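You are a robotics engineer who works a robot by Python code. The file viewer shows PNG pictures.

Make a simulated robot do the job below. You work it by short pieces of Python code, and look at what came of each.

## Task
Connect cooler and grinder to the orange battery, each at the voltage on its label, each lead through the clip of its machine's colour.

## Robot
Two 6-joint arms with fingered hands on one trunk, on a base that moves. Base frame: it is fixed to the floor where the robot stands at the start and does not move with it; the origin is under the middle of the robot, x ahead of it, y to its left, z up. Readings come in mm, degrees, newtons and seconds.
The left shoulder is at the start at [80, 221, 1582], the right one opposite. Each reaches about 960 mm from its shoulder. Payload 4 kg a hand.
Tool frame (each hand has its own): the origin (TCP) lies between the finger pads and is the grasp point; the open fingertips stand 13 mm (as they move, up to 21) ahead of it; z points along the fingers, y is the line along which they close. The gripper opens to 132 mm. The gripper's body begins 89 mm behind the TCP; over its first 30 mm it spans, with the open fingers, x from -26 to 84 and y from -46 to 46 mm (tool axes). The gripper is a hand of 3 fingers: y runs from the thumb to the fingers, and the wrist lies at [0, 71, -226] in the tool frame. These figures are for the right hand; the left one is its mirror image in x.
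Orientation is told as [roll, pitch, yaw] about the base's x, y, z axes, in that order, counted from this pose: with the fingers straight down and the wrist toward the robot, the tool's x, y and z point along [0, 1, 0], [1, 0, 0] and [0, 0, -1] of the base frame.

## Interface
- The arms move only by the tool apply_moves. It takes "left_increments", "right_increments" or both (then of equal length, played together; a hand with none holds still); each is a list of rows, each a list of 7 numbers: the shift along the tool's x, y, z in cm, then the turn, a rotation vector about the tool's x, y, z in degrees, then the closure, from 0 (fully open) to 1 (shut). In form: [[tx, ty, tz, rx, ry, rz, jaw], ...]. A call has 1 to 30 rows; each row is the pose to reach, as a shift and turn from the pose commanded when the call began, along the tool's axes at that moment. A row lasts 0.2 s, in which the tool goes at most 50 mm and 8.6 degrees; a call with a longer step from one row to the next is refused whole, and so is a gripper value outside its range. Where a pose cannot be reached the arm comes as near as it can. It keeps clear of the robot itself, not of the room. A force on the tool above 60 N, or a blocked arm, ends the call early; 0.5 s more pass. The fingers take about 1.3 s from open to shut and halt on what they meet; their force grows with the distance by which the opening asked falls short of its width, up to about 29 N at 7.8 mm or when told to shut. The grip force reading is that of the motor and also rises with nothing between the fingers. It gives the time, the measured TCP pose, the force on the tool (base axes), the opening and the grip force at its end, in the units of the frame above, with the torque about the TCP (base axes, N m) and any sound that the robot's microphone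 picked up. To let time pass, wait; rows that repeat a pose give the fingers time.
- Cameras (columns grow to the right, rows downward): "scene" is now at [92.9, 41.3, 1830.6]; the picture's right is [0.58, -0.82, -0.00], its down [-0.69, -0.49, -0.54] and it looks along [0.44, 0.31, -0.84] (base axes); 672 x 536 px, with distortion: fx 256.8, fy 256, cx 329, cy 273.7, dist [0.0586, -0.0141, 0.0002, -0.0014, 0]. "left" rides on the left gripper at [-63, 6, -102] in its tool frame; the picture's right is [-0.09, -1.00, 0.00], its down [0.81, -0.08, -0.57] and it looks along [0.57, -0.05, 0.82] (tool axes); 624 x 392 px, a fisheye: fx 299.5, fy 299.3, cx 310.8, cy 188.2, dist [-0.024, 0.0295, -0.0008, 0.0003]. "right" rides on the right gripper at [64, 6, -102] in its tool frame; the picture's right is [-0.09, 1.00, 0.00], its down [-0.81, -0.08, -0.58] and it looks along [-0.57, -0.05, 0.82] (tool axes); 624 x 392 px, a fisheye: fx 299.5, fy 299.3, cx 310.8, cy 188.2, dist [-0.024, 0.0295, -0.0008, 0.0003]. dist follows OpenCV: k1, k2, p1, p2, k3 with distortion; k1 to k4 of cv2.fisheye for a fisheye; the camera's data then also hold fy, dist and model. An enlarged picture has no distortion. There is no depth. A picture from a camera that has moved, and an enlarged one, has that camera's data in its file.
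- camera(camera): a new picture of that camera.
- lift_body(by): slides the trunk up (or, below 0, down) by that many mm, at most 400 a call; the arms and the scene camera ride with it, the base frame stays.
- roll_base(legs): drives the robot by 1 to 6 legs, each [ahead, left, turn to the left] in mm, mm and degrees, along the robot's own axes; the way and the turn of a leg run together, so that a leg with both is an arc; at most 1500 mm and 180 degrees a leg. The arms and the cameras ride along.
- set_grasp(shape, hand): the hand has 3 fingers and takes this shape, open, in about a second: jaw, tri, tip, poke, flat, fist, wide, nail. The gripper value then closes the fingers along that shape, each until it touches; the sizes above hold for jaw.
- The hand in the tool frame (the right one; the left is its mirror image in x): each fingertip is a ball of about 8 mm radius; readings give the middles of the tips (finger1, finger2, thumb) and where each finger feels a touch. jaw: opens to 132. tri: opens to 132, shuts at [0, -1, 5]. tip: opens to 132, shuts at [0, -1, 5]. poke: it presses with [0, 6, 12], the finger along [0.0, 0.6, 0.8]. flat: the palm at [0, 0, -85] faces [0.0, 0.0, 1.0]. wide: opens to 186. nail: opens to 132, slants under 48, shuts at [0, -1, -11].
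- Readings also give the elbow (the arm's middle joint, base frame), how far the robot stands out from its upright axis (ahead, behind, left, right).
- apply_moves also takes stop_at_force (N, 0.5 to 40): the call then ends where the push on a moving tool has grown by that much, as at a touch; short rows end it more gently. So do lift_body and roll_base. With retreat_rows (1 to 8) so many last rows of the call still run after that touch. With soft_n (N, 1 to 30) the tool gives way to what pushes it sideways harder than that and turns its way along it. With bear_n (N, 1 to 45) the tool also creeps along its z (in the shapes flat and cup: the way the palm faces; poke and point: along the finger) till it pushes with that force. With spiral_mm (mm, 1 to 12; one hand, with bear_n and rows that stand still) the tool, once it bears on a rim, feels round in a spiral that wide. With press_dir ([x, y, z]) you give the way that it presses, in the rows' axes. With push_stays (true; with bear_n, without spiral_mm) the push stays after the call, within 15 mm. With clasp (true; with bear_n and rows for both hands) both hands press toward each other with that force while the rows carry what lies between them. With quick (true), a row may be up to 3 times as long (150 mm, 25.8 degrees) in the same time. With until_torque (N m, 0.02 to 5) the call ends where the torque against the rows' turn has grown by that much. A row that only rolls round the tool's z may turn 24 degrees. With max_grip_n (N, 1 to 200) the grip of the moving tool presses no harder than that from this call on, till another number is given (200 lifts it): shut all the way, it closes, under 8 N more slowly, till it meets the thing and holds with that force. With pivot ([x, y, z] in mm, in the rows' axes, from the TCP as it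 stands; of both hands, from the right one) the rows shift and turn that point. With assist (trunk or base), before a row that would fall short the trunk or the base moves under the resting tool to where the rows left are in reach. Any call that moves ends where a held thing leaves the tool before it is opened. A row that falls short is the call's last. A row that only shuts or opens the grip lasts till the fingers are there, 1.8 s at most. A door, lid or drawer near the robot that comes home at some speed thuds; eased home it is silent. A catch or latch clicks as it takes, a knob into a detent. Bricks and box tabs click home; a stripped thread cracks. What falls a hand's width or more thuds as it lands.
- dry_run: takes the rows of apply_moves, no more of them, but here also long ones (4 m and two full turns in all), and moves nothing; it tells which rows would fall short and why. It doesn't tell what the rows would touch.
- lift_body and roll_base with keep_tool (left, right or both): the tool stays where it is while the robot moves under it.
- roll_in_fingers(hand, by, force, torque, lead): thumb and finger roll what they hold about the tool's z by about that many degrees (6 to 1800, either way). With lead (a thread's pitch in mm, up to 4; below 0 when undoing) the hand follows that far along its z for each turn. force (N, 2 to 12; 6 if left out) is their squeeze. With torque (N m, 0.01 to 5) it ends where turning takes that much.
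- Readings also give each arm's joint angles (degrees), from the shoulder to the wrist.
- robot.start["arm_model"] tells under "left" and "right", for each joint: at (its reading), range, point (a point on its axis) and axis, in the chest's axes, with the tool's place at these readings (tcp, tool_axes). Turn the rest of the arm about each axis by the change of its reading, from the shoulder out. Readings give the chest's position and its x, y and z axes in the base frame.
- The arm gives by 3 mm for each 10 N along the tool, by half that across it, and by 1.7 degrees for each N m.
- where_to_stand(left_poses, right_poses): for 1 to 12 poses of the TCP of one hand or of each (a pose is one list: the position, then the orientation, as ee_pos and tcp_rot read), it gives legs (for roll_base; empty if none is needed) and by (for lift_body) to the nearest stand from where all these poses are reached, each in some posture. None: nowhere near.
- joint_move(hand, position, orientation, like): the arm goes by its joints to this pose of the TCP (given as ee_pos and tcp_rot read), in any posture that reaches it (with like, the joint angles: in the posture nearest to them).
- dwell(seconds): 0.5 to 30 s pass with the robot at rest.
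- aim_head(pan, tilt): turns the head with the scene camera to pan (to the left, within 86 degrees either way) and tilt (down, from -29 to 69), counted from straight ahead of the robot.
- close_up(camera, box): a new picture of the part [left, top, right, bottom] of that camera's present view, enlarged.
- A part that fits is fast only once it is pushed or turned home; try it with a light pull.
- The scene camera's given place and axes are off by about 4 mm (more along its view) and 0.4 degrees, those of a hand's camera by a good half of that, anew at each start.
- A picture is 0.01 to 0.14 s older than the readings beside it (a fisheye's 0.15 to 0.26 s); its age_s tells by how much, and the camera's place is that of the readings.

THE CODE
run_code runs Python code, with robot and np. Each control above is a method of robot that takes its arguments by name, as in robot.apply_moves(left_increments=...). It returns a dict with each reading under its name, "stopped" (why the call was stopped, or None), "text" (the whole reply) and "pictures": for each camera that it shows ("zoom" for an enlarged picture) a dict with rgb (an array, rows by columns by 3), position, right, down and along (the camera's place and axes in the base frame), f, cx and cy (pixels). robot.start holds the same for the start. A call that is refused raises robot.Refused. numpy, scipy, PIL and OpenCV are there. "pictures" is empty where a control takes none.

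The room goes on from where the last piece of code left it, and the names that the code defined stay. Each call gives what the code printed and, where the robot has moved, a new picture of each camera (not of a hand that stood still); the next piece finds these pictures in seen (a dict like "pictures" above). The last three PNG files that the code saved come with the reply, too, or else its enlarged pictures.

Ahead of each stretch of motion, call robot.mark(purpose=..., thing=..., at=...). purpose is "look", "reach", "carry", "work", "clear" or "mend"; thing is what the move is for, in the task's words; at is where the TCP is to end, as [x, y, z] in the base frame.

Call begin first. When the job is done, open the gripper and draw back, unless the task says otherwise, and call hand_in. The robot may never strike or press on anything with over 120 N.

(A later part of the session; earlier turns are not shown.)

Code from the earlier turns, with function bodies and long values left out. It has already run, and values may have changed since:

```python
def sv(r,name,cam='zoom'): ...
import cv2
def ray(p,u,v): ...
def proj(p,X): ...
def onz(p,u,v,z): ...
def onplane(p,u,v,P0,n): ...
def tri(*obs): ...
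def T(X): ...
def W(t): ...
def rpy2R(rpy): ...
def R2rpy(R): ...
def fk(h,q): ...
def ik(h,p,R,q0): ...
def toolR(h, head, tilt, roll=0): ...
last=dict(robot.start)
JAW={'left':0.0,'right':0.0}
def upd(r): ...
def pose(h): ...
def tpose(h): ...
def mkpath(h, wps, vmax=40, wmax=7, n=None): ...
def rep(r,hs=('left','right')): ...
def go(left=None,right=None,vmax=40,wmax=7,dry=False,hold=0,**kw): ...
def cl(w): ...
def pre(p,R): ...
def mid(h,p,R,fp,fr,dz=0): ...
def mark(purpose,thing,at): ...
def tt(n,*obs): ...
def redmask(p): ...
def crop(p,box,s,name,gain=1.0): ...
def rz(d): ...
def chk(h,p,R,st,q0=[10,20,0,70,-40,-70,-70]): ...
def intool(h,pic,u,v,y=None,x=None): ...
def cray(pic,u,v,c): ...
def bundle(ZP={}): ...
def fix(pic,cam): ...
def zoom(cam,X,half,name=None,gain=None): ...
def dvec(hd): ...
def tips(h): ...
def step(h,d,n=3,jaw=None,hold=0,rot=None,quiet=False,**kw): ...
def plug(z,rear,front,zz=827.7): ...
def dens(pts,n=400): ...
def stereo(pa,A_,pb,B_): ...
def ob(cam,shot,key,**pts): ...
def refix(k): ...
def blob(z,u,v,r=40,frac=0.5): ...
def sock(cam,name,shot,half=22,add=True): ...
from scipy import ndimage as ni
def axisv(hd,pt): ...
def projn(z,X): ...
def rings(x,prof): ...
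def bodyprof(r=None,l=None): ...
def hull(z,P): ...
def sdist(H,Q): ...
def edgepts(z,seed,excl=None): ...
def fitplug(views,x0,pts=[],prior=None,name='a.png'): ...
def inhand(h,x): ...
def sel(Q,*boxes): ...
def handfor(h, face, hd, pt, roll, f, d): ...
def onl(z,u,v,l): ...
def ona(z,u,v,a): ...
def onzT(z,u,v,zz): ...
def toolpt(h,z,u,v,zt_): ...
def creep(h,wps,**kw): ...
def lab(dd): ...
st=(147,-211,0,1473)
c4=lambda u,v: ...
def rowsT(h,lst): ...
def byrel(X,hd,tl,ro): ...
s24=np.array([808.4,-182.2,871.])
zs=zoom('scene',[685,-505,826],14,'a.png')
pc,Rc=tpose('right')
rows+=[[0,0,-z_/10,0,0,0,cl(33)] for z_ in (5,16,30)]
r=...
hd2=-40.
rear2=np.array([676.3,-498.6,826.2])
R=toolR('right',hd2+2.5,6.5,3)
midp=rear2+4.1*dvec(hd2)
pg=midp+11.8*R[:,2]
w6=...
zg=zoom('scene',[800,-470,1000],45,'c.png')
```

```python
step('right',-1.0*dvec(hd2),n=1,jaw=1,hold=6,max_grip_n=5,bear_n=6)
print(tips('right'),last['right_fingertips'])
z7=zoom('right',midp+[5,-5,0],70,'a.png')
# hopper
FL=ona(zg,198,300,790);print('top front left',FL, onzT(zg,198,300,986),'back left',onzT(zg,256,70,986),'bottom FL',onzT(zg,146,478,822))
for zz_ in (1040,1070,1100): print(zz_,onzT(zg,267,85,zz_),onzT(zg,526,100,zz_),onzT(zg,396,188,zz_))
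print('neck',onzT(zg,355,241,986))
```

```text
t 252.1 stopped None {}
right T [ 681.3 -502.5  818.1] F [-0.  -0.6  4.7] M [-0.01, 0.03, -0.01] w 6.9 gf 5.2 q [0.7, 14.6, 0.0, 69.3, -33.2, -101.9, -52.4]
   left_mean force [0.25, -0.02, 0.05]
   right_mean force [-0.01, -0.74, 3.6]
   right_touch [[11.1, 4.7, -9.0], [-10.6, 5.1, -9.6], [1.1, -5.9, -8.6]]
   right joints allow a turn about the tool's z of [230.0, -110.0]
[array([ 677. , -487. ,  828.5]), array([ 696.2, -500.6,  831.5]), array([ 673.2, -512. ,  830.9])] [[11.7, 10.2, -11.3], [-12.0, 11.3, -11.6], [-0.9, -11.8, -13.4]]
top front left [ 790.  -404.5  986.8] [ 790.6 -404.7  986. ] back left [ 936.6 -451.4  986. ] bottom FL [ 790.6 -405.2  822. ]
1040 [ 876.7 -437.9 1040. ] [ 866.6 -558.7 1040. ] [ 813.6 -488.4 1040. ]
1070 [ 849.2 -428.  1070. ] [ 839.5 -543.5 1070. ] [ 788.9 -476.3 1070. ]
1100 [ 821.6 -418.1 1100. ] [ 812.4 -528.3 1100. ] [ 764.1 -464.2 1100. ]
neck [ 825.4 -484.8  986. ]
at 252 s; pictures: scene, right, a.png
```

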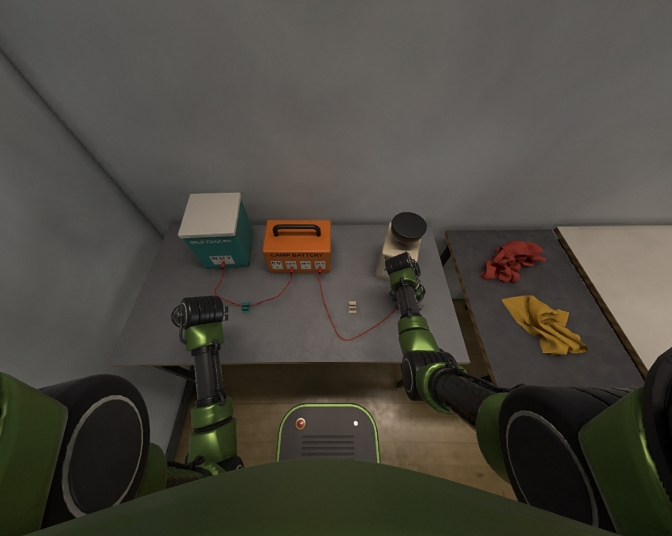

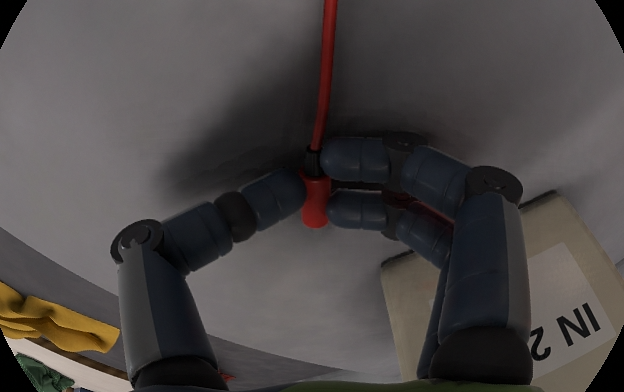

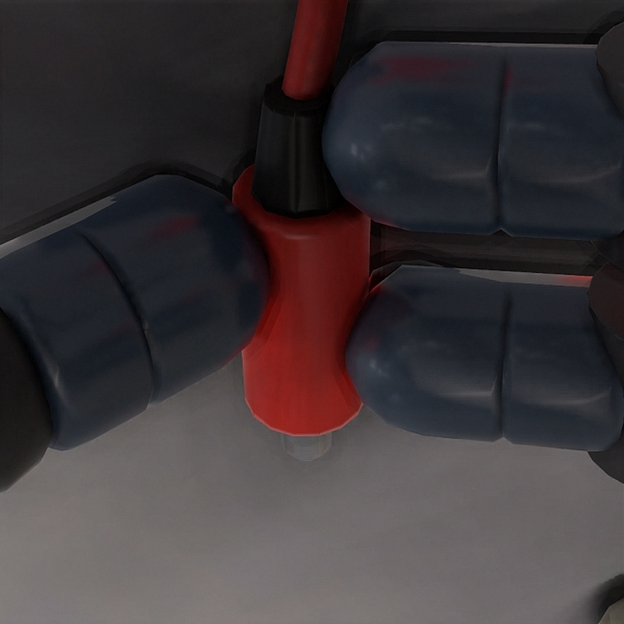

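```python
pc,Rc=tpose('right')
mark('carry',"grinder's lead, grinder plug, to the beige clip",[671,-303,853])
w7=[(pc+[-0.5,0.5,12],Rc,None),([674,-478,852],toolR('right',-58,8,3),None),([676,-430,882],toolR('right',-86,10,2),None),([680,-372,892],toolR('right',-96,12,2),None)]
for p_,R_,_ in w7:
    wr=p_+R_@np.array([0,71,-226]);print(np.round(wr),np.hypot(wr[0]-844,wr[1]+486).round(),chk('right',p_,R_,st)[:3])
for X,hd,tl in (([671,-303,840],-87,15),([655,-345,826],-120,25),([655,-345,826],-105,25),([660,-400,840],-80,15)):
    print(X,hd,chk('right',X,toolR('right',hd,tl,2),st,[0,15,0,70,-40,-90,20]))
go(right=w7,vmax=16,wmax=5,dry=True)
```

```text
[ 697. -439. 1058.] 154.0 (array([   0.9,   14.6,    0. ,   71. ,  -33.4, -103.5,  -53.6]), np.float64(0.0), 12)
[ 708. -420. 1079.] 152.0 (array([  -1.3,   15.3,    0. ,   73.1,  -26.4, -115. ,  -33.8]), np.float64(6.4), 0)
[ 736. -386. 1107.] 147.0 (array([  -5.2,   15.4,    0. ,   73. ,   -9.5, -115. ,    2.1]), np.float64(58.2), 0)
[ 748. -332. 1115.] 182.0 (array([ -11. ,   49. ,    0. ,   15.5,    2.1, -115. ,   23.3]), np.float64(52.3), 0)
[671, -303, 840] -87 (array([ -21. ,   32.5,    0. ,   41.3,   -0. , -115. ,   24.4]), np.float64(15.9), 0, array([ 440.8, -348.9, 1177.9]), array([ 738. , -235.2, 1046.8]))
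[655, -345, 826] -120 (array([ -14.6,   33.4,    0. ,   37.1,   12.8, -113.1,   54.7]), np.float64(0.0), 2, array([ 453.5, -372.3, 1181.9]), array([ 753.7, -294.2, 1032.9]))
[655, -345, 826] -105 (array([ -17.7,   32.5,    0. ,   37.8,    3.9, -115. ,   42.8]), np.float64(4.7), 0, array([ 445.6, -361.4, 1178.2]), array([ 740.9, -267.4, 1028.5]))
[660, -400, 840] -80 (array([ -11.8,   18. ,    0. ,   63.3,  -12.7, -115. ,    5.3]), np.float64(31.9), 0, array([ 372.2, -401.2, 1128.9]), array([ 697.8, -333.1, 1040.7]))
19 right hand would fall short: row 7, 8, 9, 10, 11, 12, 13, 14, 15, 16, 17, 18, 19 (row 7: joint 5 at its end (1 is at the shoulder); short by 6.0 mm and 2.0 degrees; the last pose is in reach with the trunk moved by 100.0 mm; with assist the robot looks for a place from which the rows are in reach)
right fingertips at the last pose, as now bent (base frame): [[775.0, 81.0, 899.0], [785.0, 61.0, 904.0], [759.0, 61.0, 903.0]]
at 252 s; pictures: scene
```

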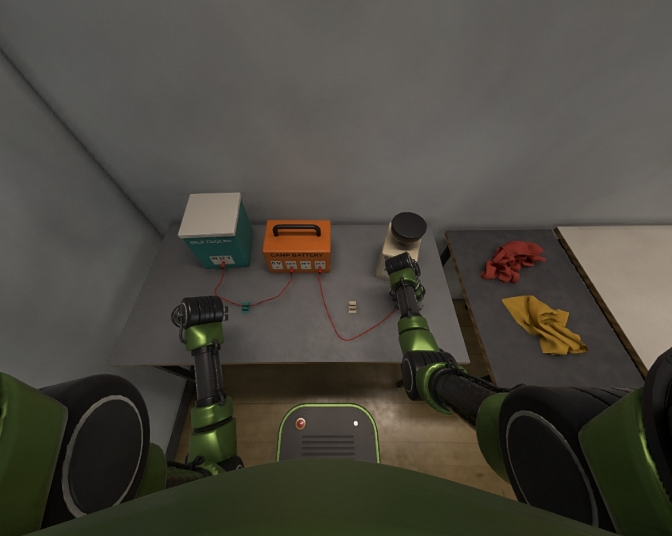

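```python
qq=[0,15,0,70,-30,-100,10]
for zc_ in (1473,1530,1575):
    print('trunk',zc_)
    s_=(147,-211,0,zc_)
    for X,hd,tl,ro in (([674,-478,852],-58,8,3),([676,-430,882],-86,10,2),([676,-430,882],-86,10,10),([680,-372,892],-96,12,2),([680,-372,892],-96,12,10),([671,-303,855],-87,15,2),([671,-303,840],-87,15,2),([671,-303,840],-87,15,8),([655,-345,826],-110,22,2),([655,-345,826],-110,22,10),([660,-400,830],-80,18,10),([752,-456,857],-14,16,0)):
        q_,e_,m_,el_,wr_=chk('right',X,toolR('right',hd,tl,ro),s_,qq);print('  ',X,hd,tl,ro,np.round(q_),e_,m_)
```

```text
trunk 1473
   [674, -478, 852] -58 8 3 [  -1.   15.    0.   73.  -26. -115.  -34.] 6.4 0
   [676, -430, 882] -86 10 2 [  -5.   15.    0.   73.  -10. -115.    2.] 58.2 0
   [676, -430, 882] -86 10 10 [  -5.   11.    0.   82.   -9. -115.    3.] 37.2 0
   [680, -372, 892] -96 12 2 [ -11.   49.    0.   16.    2. -115.   23.] 52.3 0
   [680, -372, 892] -96 12 10 [ -13.   14.    0.   79.   -1. -115.   25.] 44.7 0
   [671, -303, 855] -87 15 2 [ -21.   36.    0.   36.    0. -115.   25.] 26.8 0
   [671, -303, 840] -87 15 2 [ -21.   32.    0.   41.   -0. -115.   24.] 15.9 0
   [671, -303, 840] -87 15 8 [ -22.   23.    0.   58.   -1. -115.   25.] 11.6 0
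   [655, -345, 826] -110 22 2 [ -16.   31.    0.   42.    8. -115.   45.] 4.9 0
   [655, -345, 826] -110 22 10 [ -18.   23.    0.   56.    5. -115.   48.] 0.0 0
   [660, -400, 830] -80 18 10 [ -13.   13.    0.   71.  -14. -115.    9.] 6.8 0
   [752, -456, 857] -14 16 0 [ -7.  17.   0.  71. -43. -90. -62.] 0.0 25
trunk 1530
   [674, -478, 852] -58 8 3 [  -1.   18.    0.   60.  -25. -107.  -29.] 0.0 8
   [676, -430, 882] -86 10 2 [  -5.   24.    0.   54.   -8. -115.    4.] 15.6 0
   [676, -430, 882] -86 10 10 [  -5.   16.    0.   68.   -8. -115.    4.] 0.9 0
   [680, -372, 892] -96 12 2 [ -11.   30.    0.   46.    2. -115.   23.] 16.7 0
   [680, -372, 892] -96 12 10 [ -12.   20.    0.   64.    0. -115.   24.] 6.2 0
   [671, -303, 855] -87 15 2 [ -21.   33.    0.   36.   -0. -109.   23.] 0.0 6
   [671, -303, 840] -87 15 2 [ -21.   36.    0.   26.   -0. -103.   23.] 0.0 12
   [671, -303, 840] -87 15 8 [ -22.   28.    0.   43.   -1. -105.   25.] 0.0 10
   [655, -345, 826] -110 22 2 [-16.  41.   0.  12.   7. -95.  42.] 5.3 10
   [655, -345, 826] -110 22 10 [ -18.   30.    0.   35.    5. -100.   47.] 0.0 15
   [660, -400, 830] -80 18 10 [ -13.   17.    0.   57.  -12. -106.   11.] 0.0 9
   [752, -456, 857] -14 16 0 [ -7.  20.   0.  57. -43. -82. -55.] 0.0 33
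trunk 1575
   [674, -478, 852] -58 8 3 [ -1.  22.   0.  45. -24. -97. -24.] 0.0 18
   [676, -430, 882] -86 10 2 [  -5.   27.    0.   44.   -7. -109.    5.] 0.0 6
   [676, -430, 882] -86 10 10 [  -5.   19.    0.   57.   -7. -106.    5.] 0.0 9
   [680, -372, 892] -96 12 2 [ -11.   31.    0.   38.    2. -108.   21.] 0.0 7
   [680, -372, 892] -96 12 10 [ -12.   22.    0.   53.    0. -107.   23.] 0.0 8
   [671, -303, 855] -87 15 2 [-21.  41.   0.  12.  -0. -92.  23.] 10.0 10
   [671, -303, 840] -87 15 2 [-21.  40.   0.  12.  -0. -89.  23.] 17.1 10
   [671, -303, 840] -87 15 8 [-22.  39.   0.  12.  -1. -86.  25.] 3.7 10
   [655, -345, 826] -110 22 2 [-16.  38.   0.  12.   7. -88.  40.] 26.4 10
   [655, -345, 826] -110 22 10 [-18.  38.   0.  12.   5. -83.  45.] 12.0 10
   [660, -400, 830] -80 18 10 [-13.  22.   0.  40. -12. -95.  14.] 0.0 20
   [752, -456, 857] -14 16 0 [ -7.  24.   0.  41. -45. -74. -47.] 0.0 39
at 252 s; pictures: none, as the robot has not moved
```

```python
s_=(147,-211,0,1535)
for X,hd,tl,ro in (([680,-502,890],-37,6.5,3),([674,-478,886],-58,8,8),([676,-430,882],-84,10,12),([680,-372,882],-95,12,12),([675,-325,872],-90,14,7),([671,-303,855],-87,15,2),([671,-303,840],-87,15,2),([660,-345,845],-105,17,6),([655,-345,826],-110,22,8),([655,-345,826],-120,22,10),([660,-400,830],-80,18,10),([752,-456,857],-14,16,0)):
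    Rq=toolR('right',hd,tl,ro);q_,e_,m_,el_,wr_=chk('right',X,Rq,s_,qq);print('  ',X,hd,tl,ro,np.round(q_),e_,m_,np.round(wr_),np.hypot(wr_[0]-844,wr_[1]+486).round())
print(last['chest position'])
```

```text
[680, -502, 890] -37 6.5 3 [   1.   14.    0.   71.  -33. -103.  -54.] 0.0 12 [ 691. -440. 1118.] 160.0
   [674, -478, 886] -58 8 8 [  -0.   14.    0.   72.  -23. -109.  -32.] 0.0 6 [ 686. -431. 1117.] 167.0
   [676, -430, 882] -84 10 12 [  -5.   15.    0.   70.   -9. -113.    2.] 0.0 2 [ 691. -389. 1114.] 182.0
   [680, -372, 882] -95 12 12 [ -12.   19.    0.   64.   -1. -113.   23.] 0.0 2 [ 703. -327. 1113.] 212.0
   [675, -325, 872] -90 14 7 [ -18.   25.    0.   52.   -0. -112.   24.] 0.0 3 [ 714. -270. 1098.] 252.0
   [671, -303, 855] -87 15 2 [ -21.   34.    0.   33.   -0. -107.   23.] 0.0 8 [ 727. -241. 1075.] 271.0
   [671, -303, 840] -87 15 2 [ -21.   39.    0.   21.   -0. -100.   23.] 0.0 15 [ 727. -241. 1060.] 271.0
   [660, -345, 845] -105 17 6 [ -16.   28.    0.   42.    6. -107.   37.] 0.0 8 [ 719. -294. 1067.] 229.0
   [655, -345, 826] -110 22 8 [-17.  34.   0.  26.   6. -97.  45.] 0.0 18 [ 718. -280. 1043.] 242.0
   [655, -345, 826] -120 22 10 [-16.  34.   0.  27.  10. -95.  54.] 0.0 20 [ 722. -288. 1044.] 232.0
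   [660, -400, 830] -80 18 10 [ -13.   17.    0.   55.  -12. -105.   11.] 0.0 10 [ 676. -326. 1054.] 232.0
   [752, -456, 857] -14 16 0 [ -7.  20.   0.  55. -43. -81. -54.] 0.0 34 [ 705. -372. 1074.] 180.0
[242.5, -93.2, 1473.1]
at 252 s; pictures: none, as the robot has not moved
```

```python
step('right',[0,0,7],n=2)
if last['right_width']>5:
    r=upd(robot.lift_body(by=60,stop_at_force=15));rep(r,['right']);print(last['chest position'])
st=(147,-211,0,last['chest position'][2])
pc,Rc=tpose('right')
z7=zoom('right',pc+[3,-3,8],70,'a.png')
```

```text
t 252.9 stopped None {}
right T [ 679.2 -500.7  822.7] F [0.2 0.1 0.1] M [0.0, 0.0, 0.01] w 6.1 gf 5.2 q [0.7, 14.3, 0.0, 70.6, -33.2, -102.7, -53.0]
   right_touch [[11.2, 4.3, -8.4], [-11.5, 5.1, -7.4], [-0.6, -5.2, -10.3]]
   right joints allow a turn about the tool's z of [40.0, -110.0]
t 257.2 stopped None {}
right T [ 679.4 -502.   883.9] F [ 0.1 -0.8 -0.2] M [-0.04, 0.01, -0.01] w 6.0 gf 5.2 q [0.7, 14.2, 0.0, 71.3, -33.3, -103.2, -53.3]
   right_touch [[10.8, 4.0, -8.6], [-11.4, 5.6, -7.7], [0.1, -4.6, -9.5]]
[241.5, -92.4, 1531.0]
at 257 s; pictures: scene, right, left, a.png
```

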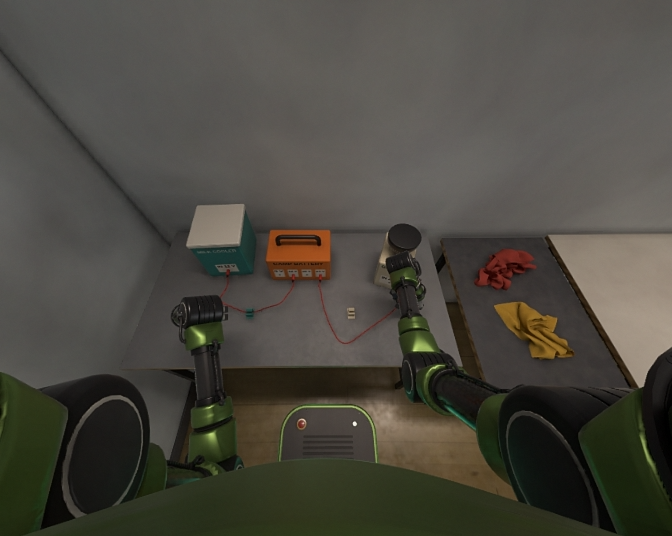

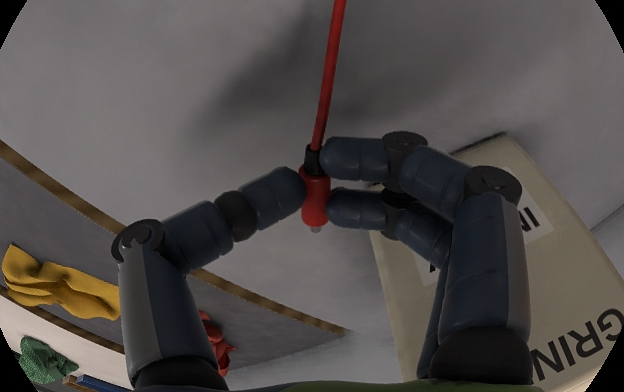

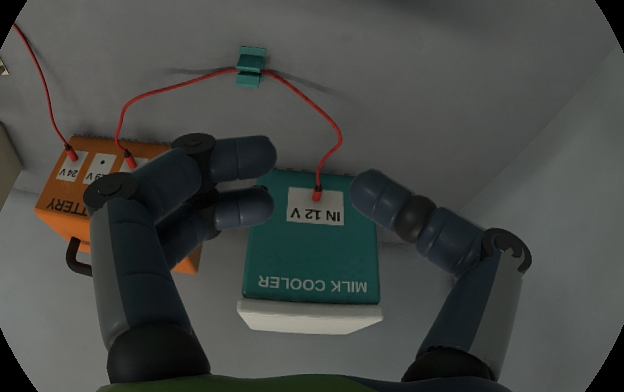

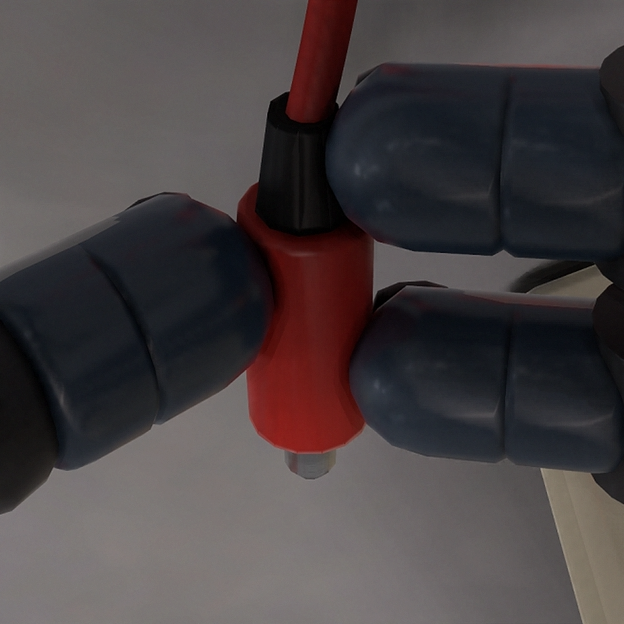

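```python
w7=[([675,-480,882],toolR('right',-60,8,8),None),([677,-432,879],toolR('right',-84,10,12),None),([680,-375,879],toolR('right',-95,12,12),None)]
go(right=w7,vmax=16,wmax=5,dry=True)
go(right=w7,vmax=16,wmax=5,hold=1)
pc,Rc=tpose('right')
z10=zoom('scene',[640,-300,826],70,'b.png')
```

```text
18 every row is in reach
right fingertips at the last pose, as now bent (base frame): [[776.0, 79.0, 889.0], [786.0, 58.0, 894.0], [761.0, 58.0, 888.0]]
t 261.4 stopped None {}
right T [ 680.7 -376.8  880.4] F [0.3 0.3 0.6] M [0.01, 0.03, -0.03] w 6.0 gf 5.2 q [-12.0, 18.4, 0.0, 65.4, -0.6, -113.8, 22.1]
   right_touch [[10.7, 4.0, -8.8], [-10.7, 5.0, -7.4], [-0.3, -4.9, -10.2]]
   right joints allow a turn about the tool's z of [150.0, -190.0]
at 261 s; pictures: scene, right, b.png
```

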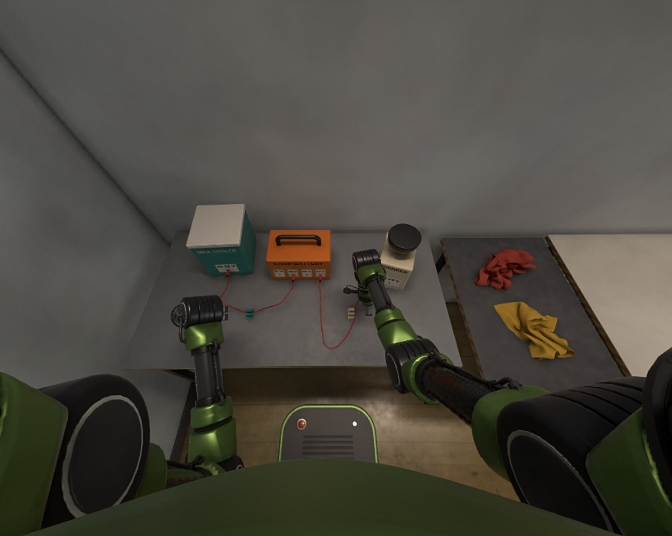

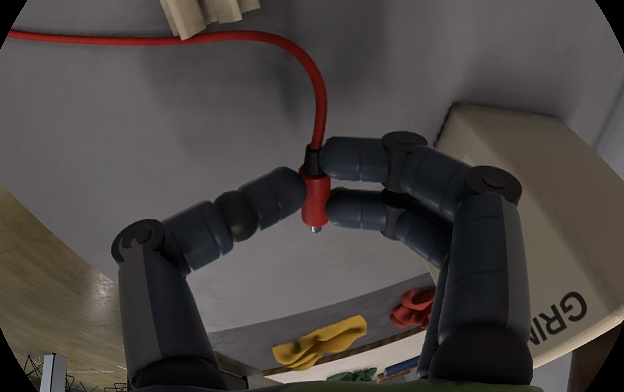

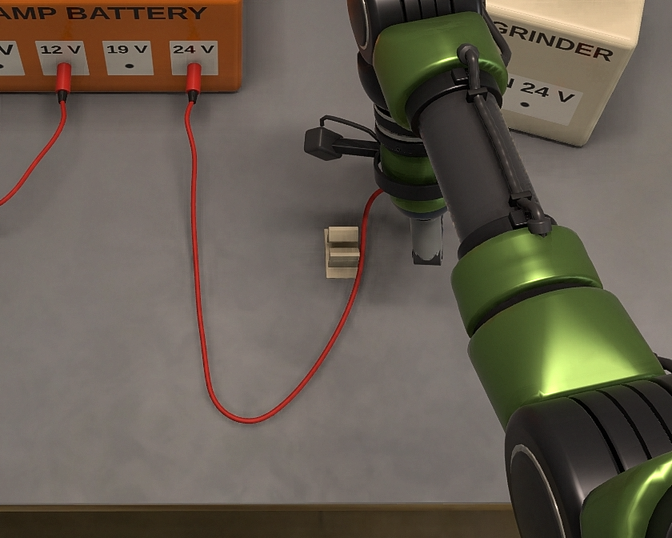

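```python
zr=fix(robot.camera(camera='right')['pictures']['right'],'right')
zs=zoom('scene',[640,-320,850],30,'b.png')
def redmask(z):
    im=cv2.GaussianBlur(z['rgb'].astype(float),(0,0),0.7);red=im[...,0]-0.5*(im[...,1]+im[...,2])
    return (red>0.42*im[...,0])&(red>12)&(im[...,1]<0.45*im[...,0])
ms=redmask(zs);dts=ni.distance_transform_edt(ms)
mr=redmask(zr);dtr=ni.distance_transform_edt(mr)
def lift3d(zA,u,v,zB,dtB,zs_=np.arange(820,900,0.5)):
    best=[]
    for zz_ in zs_:
        X=onz(zA,u,v,zz_);uu,vv=proj(zB,X)
        ok=0<=uu<dtB.shape[1]-1 and 0<=vv<dtB.shape[0]-1
        best.append(ni.map_coordinates(dtB,[[vv],[uu]],order=1)[0] if ok else 0)
    best=np.array(best);k=best.argmax();return T(onz(zA,u,v,zs_[k])),best[k].round(1)
for v in range(130,538,30):
    us=np.where(ms[v])[0];us=us[us>200]
    if len(us): print(v,us.mean().round(),*lift3d(zs,us.mean(),v,zr,dtr))
crop(zr,(100,0,400,200),2,'a.png',1.4)
```

```text
130 356.0 [ 685.4 -328.3  869.5] 5.2
160 340.0 [ 678.9 -323.5  859. ] 4.6
190 334.0 [ 671.6 -321.7  850. ] 5.0
220 331.0 [ 663.1 -320.8  843.5] 4.9
250 329.0 [ 654.8 -320.2  836.5] 5.0
280 326.0 [ 645.8 -319.2  831. ] 3.9
310 322.0 [ 635.6 -317.1  828.5] 3.7
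340 314.0 [ 625.7 -314.1  825.5] 3.9
370 304.0 [ 615.5 -310.1  823.5] 4.0
400 292.0 [ 605.5 -305.5  821. ] 4.0
430 278.0 [ 594.9 -300.3  820.5] 4.0
460 262.0 [ 584.4 -294.3  820. ] 3.9
490 244.0 [ 573.7 -287.8  820.5] 3.9
520 225.0 [ 563.2 -280.7  820.5] 3.9
at 261 s; pictures: b.png, a.png
```

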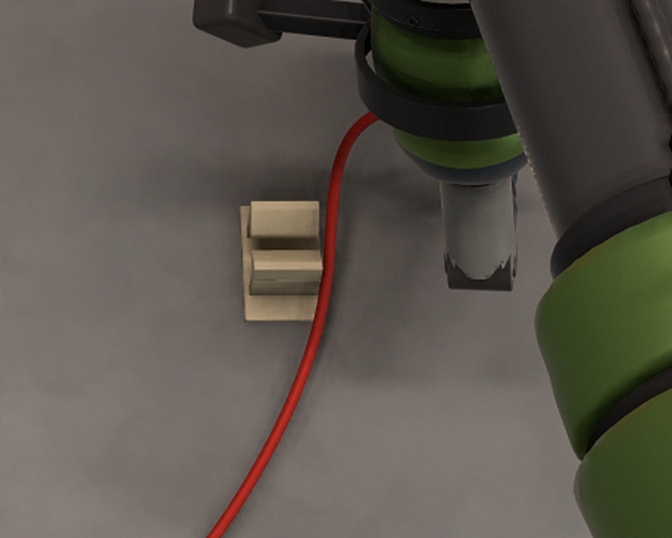

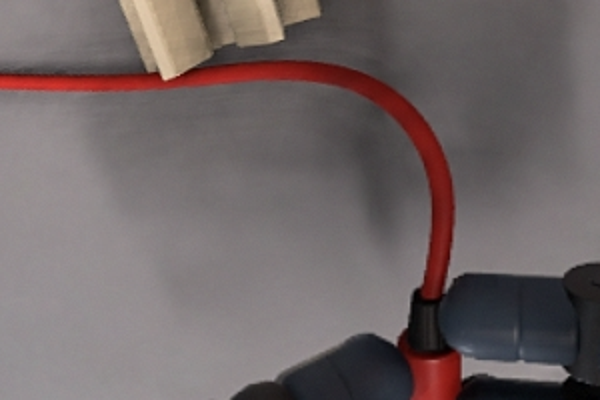

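```python
w8=[([648,-372,876],toolR('right',-93,12,14),None),([634,-325,873],toolR('right',-90,12,14),None),([646,-272,870],toolR('right',-88,13,11),None),([676,-258,868],toolR('right',-88,14,7),None),([674,-280,858],toolR('right',-87,14.5,3),None)]
for p_,R_,_ in w8: q_,e_,m_,el_,wr_=chk('right',p_,R_,st,qq);print(p_,np.round(q_),e_,m_,np.round(wr_))
go(right=w8,vmax=14,wmax=5,dry=True)
```

```text
[648, -372, 876] [ -14.   12.    0.   74.   -2. -113.   22.] 0.0 2 [ 662. -326. 1107.]
[634, -325, 873] [ -20.   11.    0.   73.    0. -113.   26.] 0.0 2 [ 645. -278. 1104.]
[646, -272, 870] [ -26.   19.    0.   61.    2. -112.   30.] 0.0 3 [ 668. -220. 1099.]
[676, -258, 868] [ -25.   31.    0.   42.    3. -108.   29.] 0.0 7 [ 714. -202. 1094.]
[674, -280, 858] [ -23.   35.    0.   33.    2. -107.   25.] 0.0 8 [ 726. -220. 1080.]
18 every row is in reach
right fingertips at the last pose, as now bent (base frame): [[716.0, 157.0, 864.0], [729.0, 138.0, 870.0], [704.0, 135.0, 867.0]]
at 261 s; pictures: scene
```

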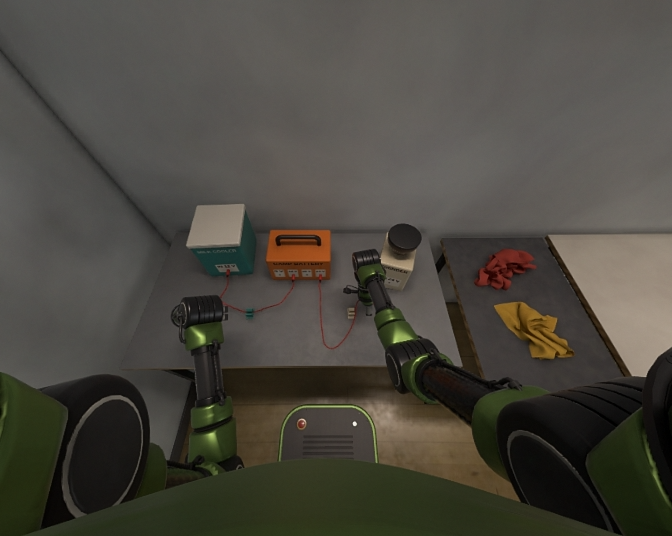

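```python
go(right=[w8[0],([632,-325,873],w8[1][1],None),([634,-295,872],toolR('right',-89,12.5,13),None)],vmax=14,wmax=5,hold=1)
z10=zoom('scene',[620,-270,826],55,'b.png')
```

```text
t 263.9 stopped None {}
right T [ 634.7 -293.1  871.4] F [-0.2  0.2 -0.3] M [-0.04, -0.0, -0.01] w 6.0 gf 5.3 q [-24.3, 13.9, 0.0, 70.0, 1.4, -112.8, 29.3]
   right_touch [[11.1, 4.1, -9.4], [-11.1, 5.2, -7.2], [-0.5, -5.4, -10.0]]
   right joints allow a turn about the tool's z of [140.0, -20.0]
at 264 s; pictures: scene, right, b.png
```

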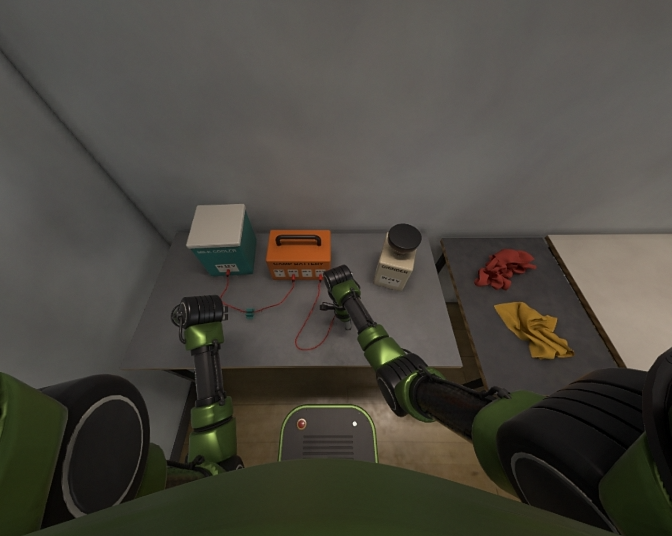

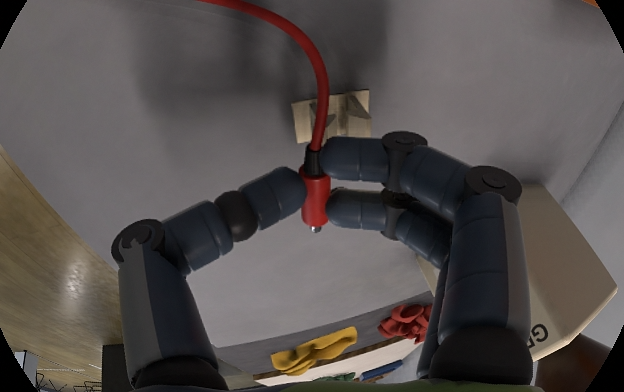

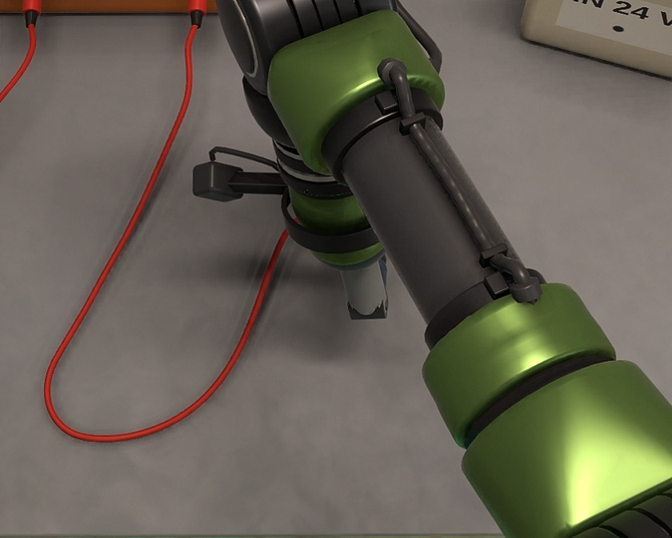

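```python
Rf=toolR('right',-87,14.5,2)
w9=[([655,-294,866],toolR('right',-88,13.5,8),None),([668,-299,858],Rf,None),([669,-301,854],Rf,None)]
go(right=w9,vmax=12,wmax=4,hold=2)
print(tips('right'))
z9=zoom('right',[664,-300,845],85,'a.png')
zs=zoom('scene',[665,-305,845],14,'b.png')
```

```text
t 265.6 stopped None {}
right T [ 669.  -300.1  852.4] F [-0.   0.5  0.2] M [0.02, -0.0, -0.01] w 5.6 gf 5.0 q [-21.2, 31.5, 0.0, 37.4, 0.5, -108.9, 23.4]
   left_mean force [-0.08, 0.05, 0.28]
   right_mean force [0.4, -0.22, -0.46]
   right_touch [[11.5, 4.0, -8.7], [-8.5, 4.3, -5.5], [-0.3, -5.1, -8.2]]
   right joints allow a turn about the tool's z of [150.0, -190.0]
[array([ 678.2, -286. ,  860.9]), array([ 680.2, -308.3,  867. ]), array([ 656.6, -298.5,  864.1])]
at 266 s; pictures: scene, right, a.png, b.png
```

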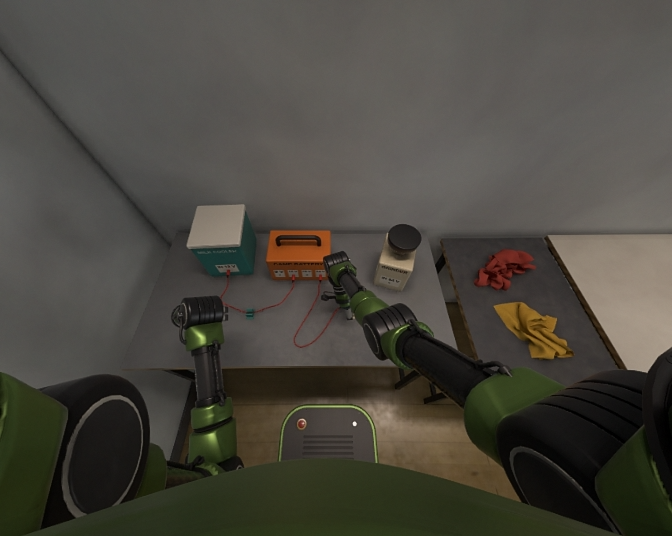

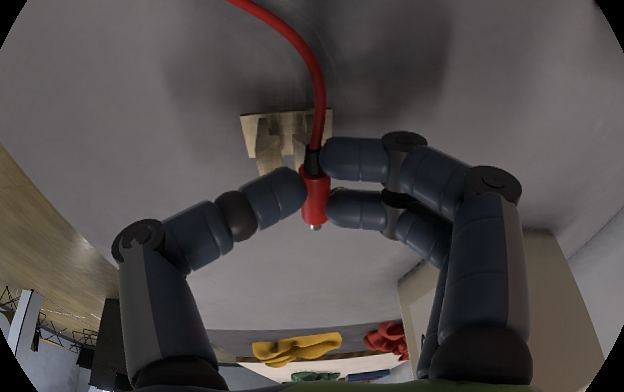

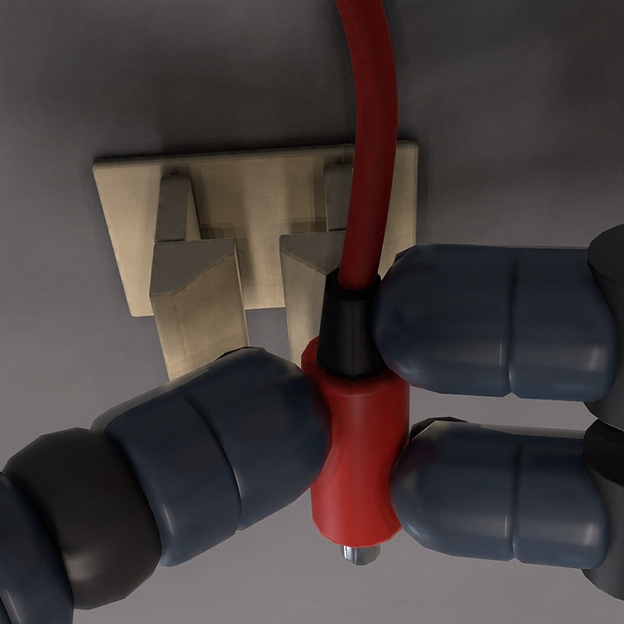

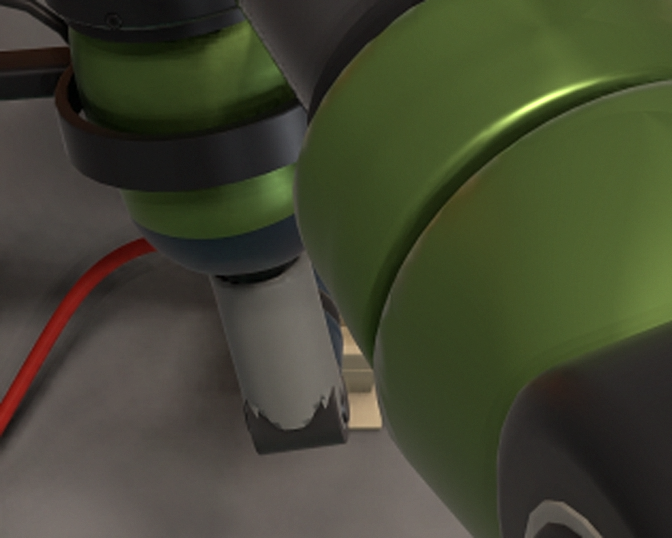

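```python
pc,Rc=tpose('right')
print('plate',onzT(z9,93,163,821.3),onzT(z9,417,144,821.3),onzT(z9,132,317,821.3))
for nm,px,zz_ in (('near lip',(234,239),836.9),('far lip',(280,235),836.9),('near apex',(172,295),846.3),('near outer',(150,295),846.3)): print(nm,onzT(z9,*px,zz_))
Q=edgepts(z9,(355,450))
Qa=sel(Q,(305,510,405,552),(298,340,316,380),(402,385,415,440))
x1=fitplug([(z9,Qa)],[*(pc+Rc@[-20,-2,-2.5]),-90,8],name='a.png',pts=[(z9,354,288,-36.7)],prior=lambda x:[((Rc.T@(x[:3]-pc))[2]+2.3)/0.3]);inhand('right',x1)
```

```text
plate [ 635.1 -289.6  821.3] [ 679.2 -290.1  821.3] [ 634.8 -318.2  821.3]
near lip [ 654.2 -291.8  836.9]
far lip [ 660.1 -291.6  836.9]
near apex [ 646.7 -292.1  846.3]
near outer [ 644.1 -291.9  846.3]
face [ 667.8 -320.7  860.6] head -90.8 pitch 9.8 rear [ 668.2 -294.4  856.1] cost 7.5
in tool: face [-21.9  -1.9  -3. ] rel tilt 4.5 yaw -3.4
   tip behind face 34.3 offset [-1.  10.2 -5.7]
   tip behind face 11.3 offset [-1.3 12.6 -7.8]
   tip behind face 21.2 offset [  0.1 -11.1  -7.7]
at 266 s; pictures: a.png
```

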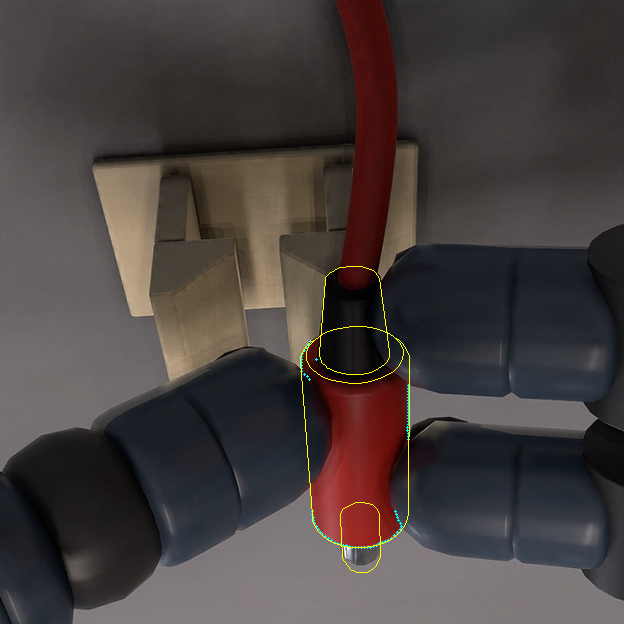

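```python
mark('work',"grinder's lead, grinder plug: seat it deeper in the fingers on the clip's ridge",[669.4,-300.5,841])
rows=rowsT('right',[([0.3,0,-1.8],1),([0.5,0,-3.2],1),([0.5,0,-4.4],cl(10)),([0.5,-0.1,-6.3],cl(10)),([0.5,-0.2,-8.3],cl(10)),([0.5,-0.3,-10],cl(10)),([0.5,-0.3,-11],cl(10)),([0.5,-0.3,-11],cl(10)),([0.5,-0.3,-11],cl(10))])
r=upd(robot.apply_moves(right_increments=rows,stop_at_force=4));JAW['right']=cl(10);rep(r,['right'])
print(tips('right'))
z9=zoom('right',[664,-300,845],85,'a.png')
```

```text
t 267.6 stopped None {}
right T [ 669.3 -300.8  841.4] F [-0.1  0.1 -0.1] M [0.0, 0.0, 0.04] w 9.4 gf 0.0 q [-21.1, 34.1, 0.0, 30.6, 0.4, -104.7, 23.3]
   left_mean force [0.33, -0.06, 0.18]
   right_mean force [-0.58, 0.35, 0.54]
   right_touch [None, [-11.0, 6.2, -8.4], [0.1, -6.7, -11.6]]
   right joints allow a turn about the tool's z of [150.0, -50.0]
[array([ 681.4, -286. ,  850.5]), array([ 683. , -309.2,  855.2]), array([ 654.3, -299. ,  851.6])]
at 268 s; pictures: scene, right, a.png
```

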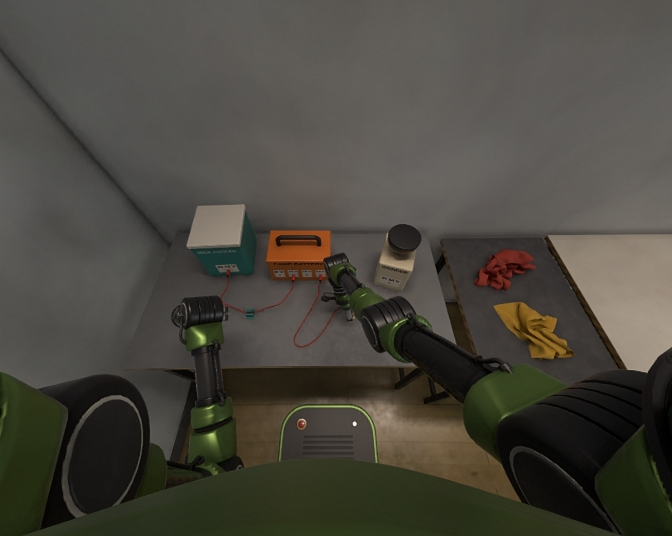

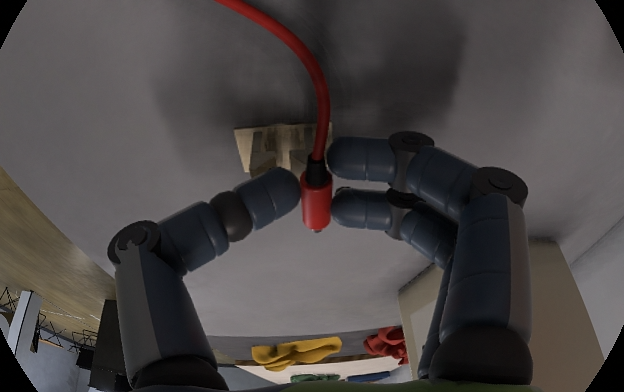

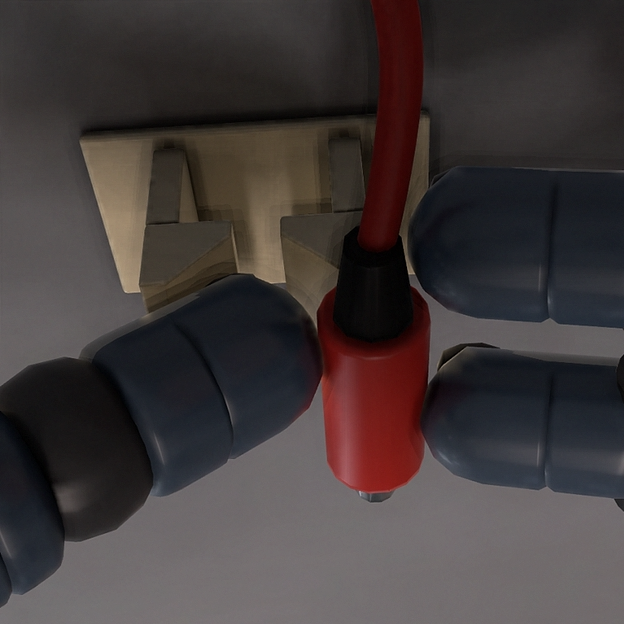

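```python
pc,Rc=tpose('right')
Q=edgepts(z9,(375,420));Qa=sel(Q,(322,385,424,495),(312,290,335,335),(412,285,435,385))
x1=fitplug([(z9,Qa)],[668.5,-321,852.7,-90,0],name='b.png',pts=[(z9,374,244,-36.7)]);inhand('right',x1)
step('right',[0,0,0],n=1,jaw=1,hold=4,max_grip_n=18)
print(tips('right'),last['right_fingertips'])
z9=zoom('right',[664,-300,845],85,'a.png')
```

```text
face [ 669.9 -322.3  849.8] head -90.9 pitch 2.0 rear [ 670.3 -295.7  848.9] cost 16.3
in tool: face [-23.   -0.3  -2.8] rel tilt 12.2 yaw -4.0
   tip behind face 36.5 offset [-1.1 11.  -1.4]
   tip behind face 13.1 offset [-2.  13.1 -5. ]
   tip behind face 23.0 offset [  0.4 -15.8  -3.3]
t 268.8 stopped None {}
right T [ 669.  -301.2  841.4] F [-0.6 -0.4  0.8] M [-0.01, -0.01, -0.02] w 5.2 gf 18.1 q [-21.1, 34.0, 0.0, 30.8, 0.4, -104.8, 23.2]
   left_mean force [-0.09, -0.16, 0.07]
   right_mean force [0.08, -0.03, 0.55]
   right_touch [[9.9, 4.4, -12.8], [-10.8, 7.1, -10.0], [-0.1, -5.4, -11.6]]
   right joints allow a turn about the tool's z of [150.0, -50.0]
[array([ 677.7, -286.6,  849.7]), array([ 681.3, -309. ,  855.3]), array([ 658.6, -298.6,  854.3])] [[11.7, 9.7, -11.2], [-11.5, 12.4, -10.9], [-0.3, -9.8, -13.6]]
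at 269 s; pictures: scene, right, b.png, a.png
```

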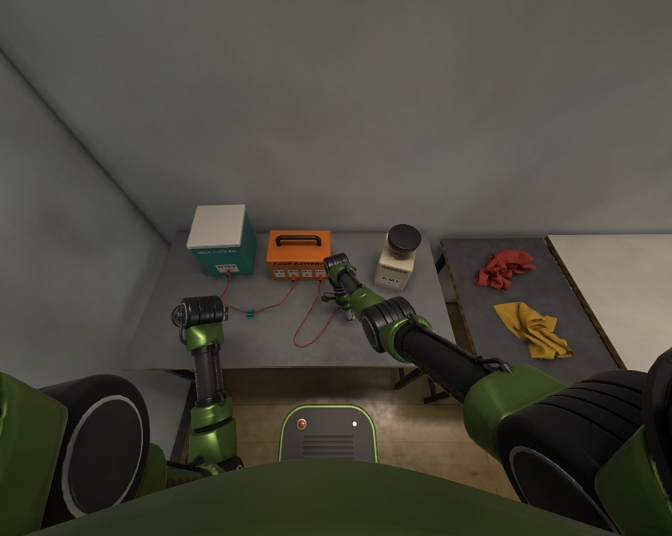

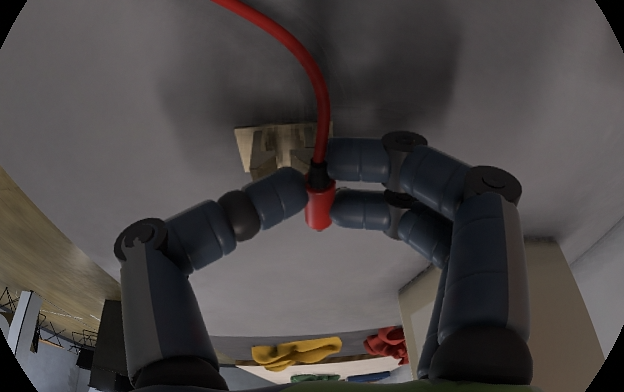

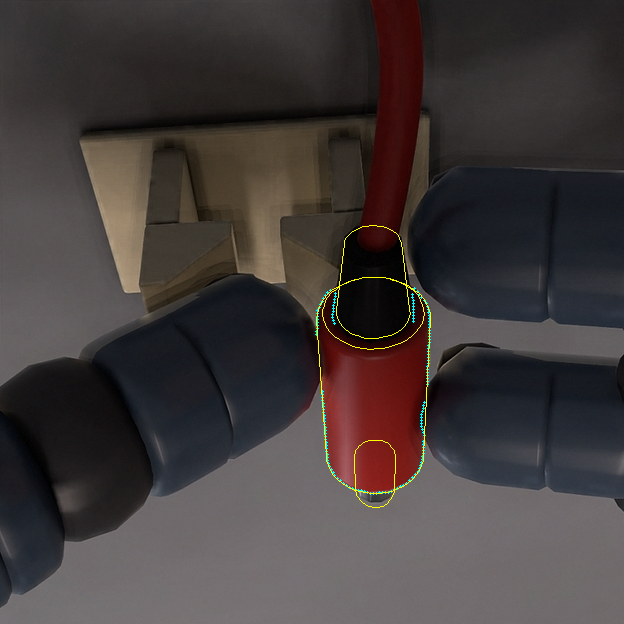

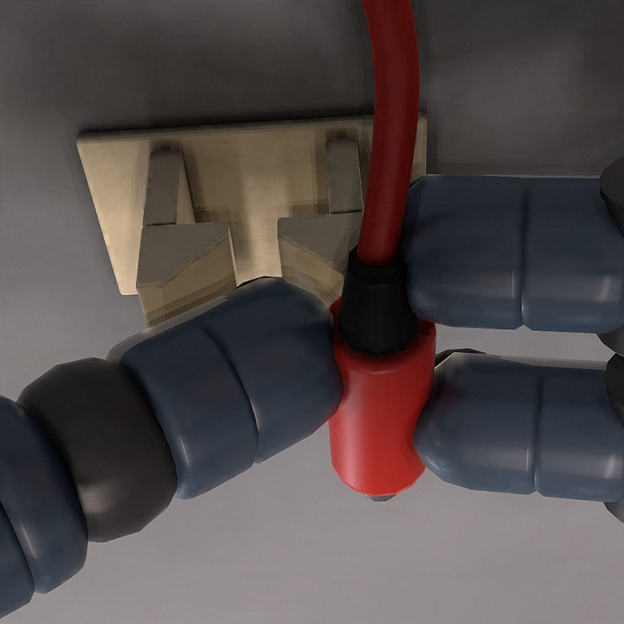

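```python
pc,Rc=tpose('right')
Q=edgepts(z9,(375,420));Qa=sel(Q,(326,410,428,500),(425,325,440,385))
x1=fitplug([(z9,Qa)],[668.5,-321,852.5,-90,-2],name='b.png',pts=[(z9,376,262,-36.7)],prior=lambda x:[(x[2]-852.5)/0.05]);GF,GD=inhand('right',x1)
GR=GF-36.7*GD;print('GR',GR)
mark('work',"grinder's lead: lay the cord into the beige clip",[657,-347,826])
w10=[(pc+[0,-1,11],Rc,None),([664,-322,855],toolR('right',-88,17,4),None),byrel([657.8,-326,862],-90,20,6),byrel([657.8,-326.5,855],-90,20,6)]
for p_,R_,_ in w10: print(p_,chk('right',p_,R_,st,qq)[:3])
go(right=w10,vmax=12,wmax=4,dry=True)
```

```text
face [ 670.9 -317.7  852.5] head -88.8 pitch -5.0 rear [ 670.3 -291.1  854.8] cost 17.8
in tool: face [-18.8   1.5  -6.6] rel tilt 19.4 yaw -2.0
   tip behind face 30.6 offset [1.7 7.2 5.5]
   tip behind face 8.7 offset [-0.9 10.6 -1.4]
   tip behind face 19.4 offset [  0.2 -11.9  -0.6]
GR [ 15.8   2.7 -18.7]
[ 669.  -302.2  852.4] (array([ -20.7,   32.3,    0. ,   35.8,    0.4, -108.3,   23.3]), np.float64(0.0), 7)
[664, -322, 855] (array([ -20. ,   27.8,    0. ,   43.9,   -1.8, -111. ,   24.7]), np.float64(0.0), 4)
[ 656.4 -347.2  849.6] (array([ -18.8,   24.3,    0. ,   48.2,   -4. , -110.9,   26.9]), np.float64(0.0), 4)
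[ 656.4 -347.7  842.6] (array([ -18.7,   25. ,    0. ,   45.8,   -4. , -109.2,   27. ]), np.float64(0.0), 6)
8 every row is in reach
right fingertips at the last pose, as now bent (base frame): [[739.0, 89.0, 850.0], [752.0, 71.0, 859.0], [728.0, 69.0, 854.0]]
at 269 s; pictures: scene, b.png
```

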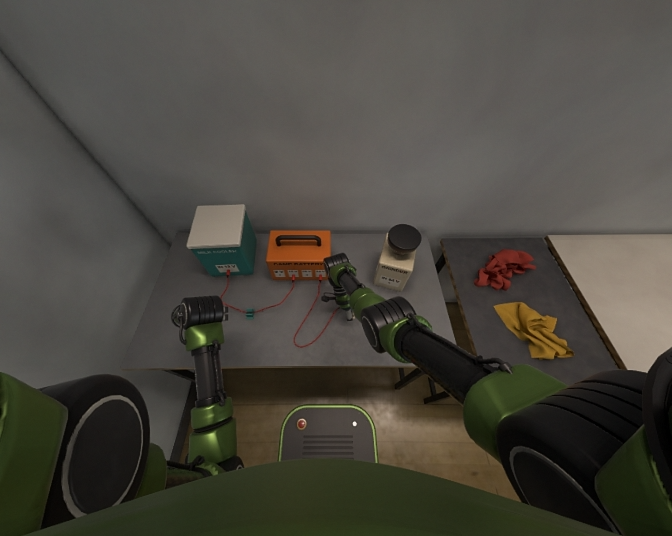

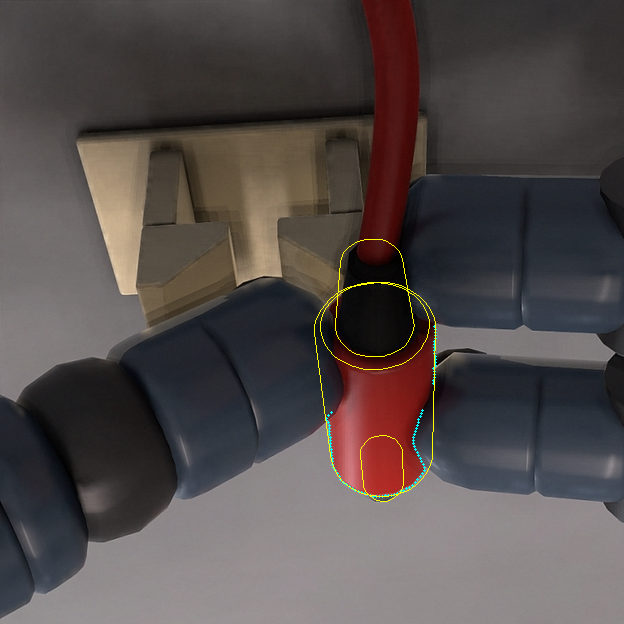

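```python
w10[1]=([664,-324,856.5],w10[1][1],None)
go(right=w10,vmax=12,wmax=4,hold=2)
print(tips('right'))
z9=zoom('right',[657,-306,840],100,'a.png')
zs=zoom('scene',[640,-280,835],35,'b.png')
```

```text
t 271.1 stopped None {}
right T [ 656.1 -348.3  845. ] F [ 0.  -0.5  0.5] M [-0.01, 0.02, -0.03] w 5.2 gf 18.0 q [-19.0, 24.5, 0.0, 46.9, -4.3, -109.8, 26.7]
   left_mean force [0.03, -0.22, 0.02]
   right_mean force [0.13, -0.29, -0.06]
   right_touch [[9.7, 5.3, -13.1], [-11.1, 7.5, -10.3], [-0.1, -3.7, -12.0]]
   right joints allow a turn about the tool's z of [150.0, -200.0]
[array([ 665. , -333.4,  852.4]), array([ 667.1, -355.3,  860.4]), array([ 645.1, -344. ,  856.8])]
at 272 s; pictures: scene, right, a.png, b.png
```

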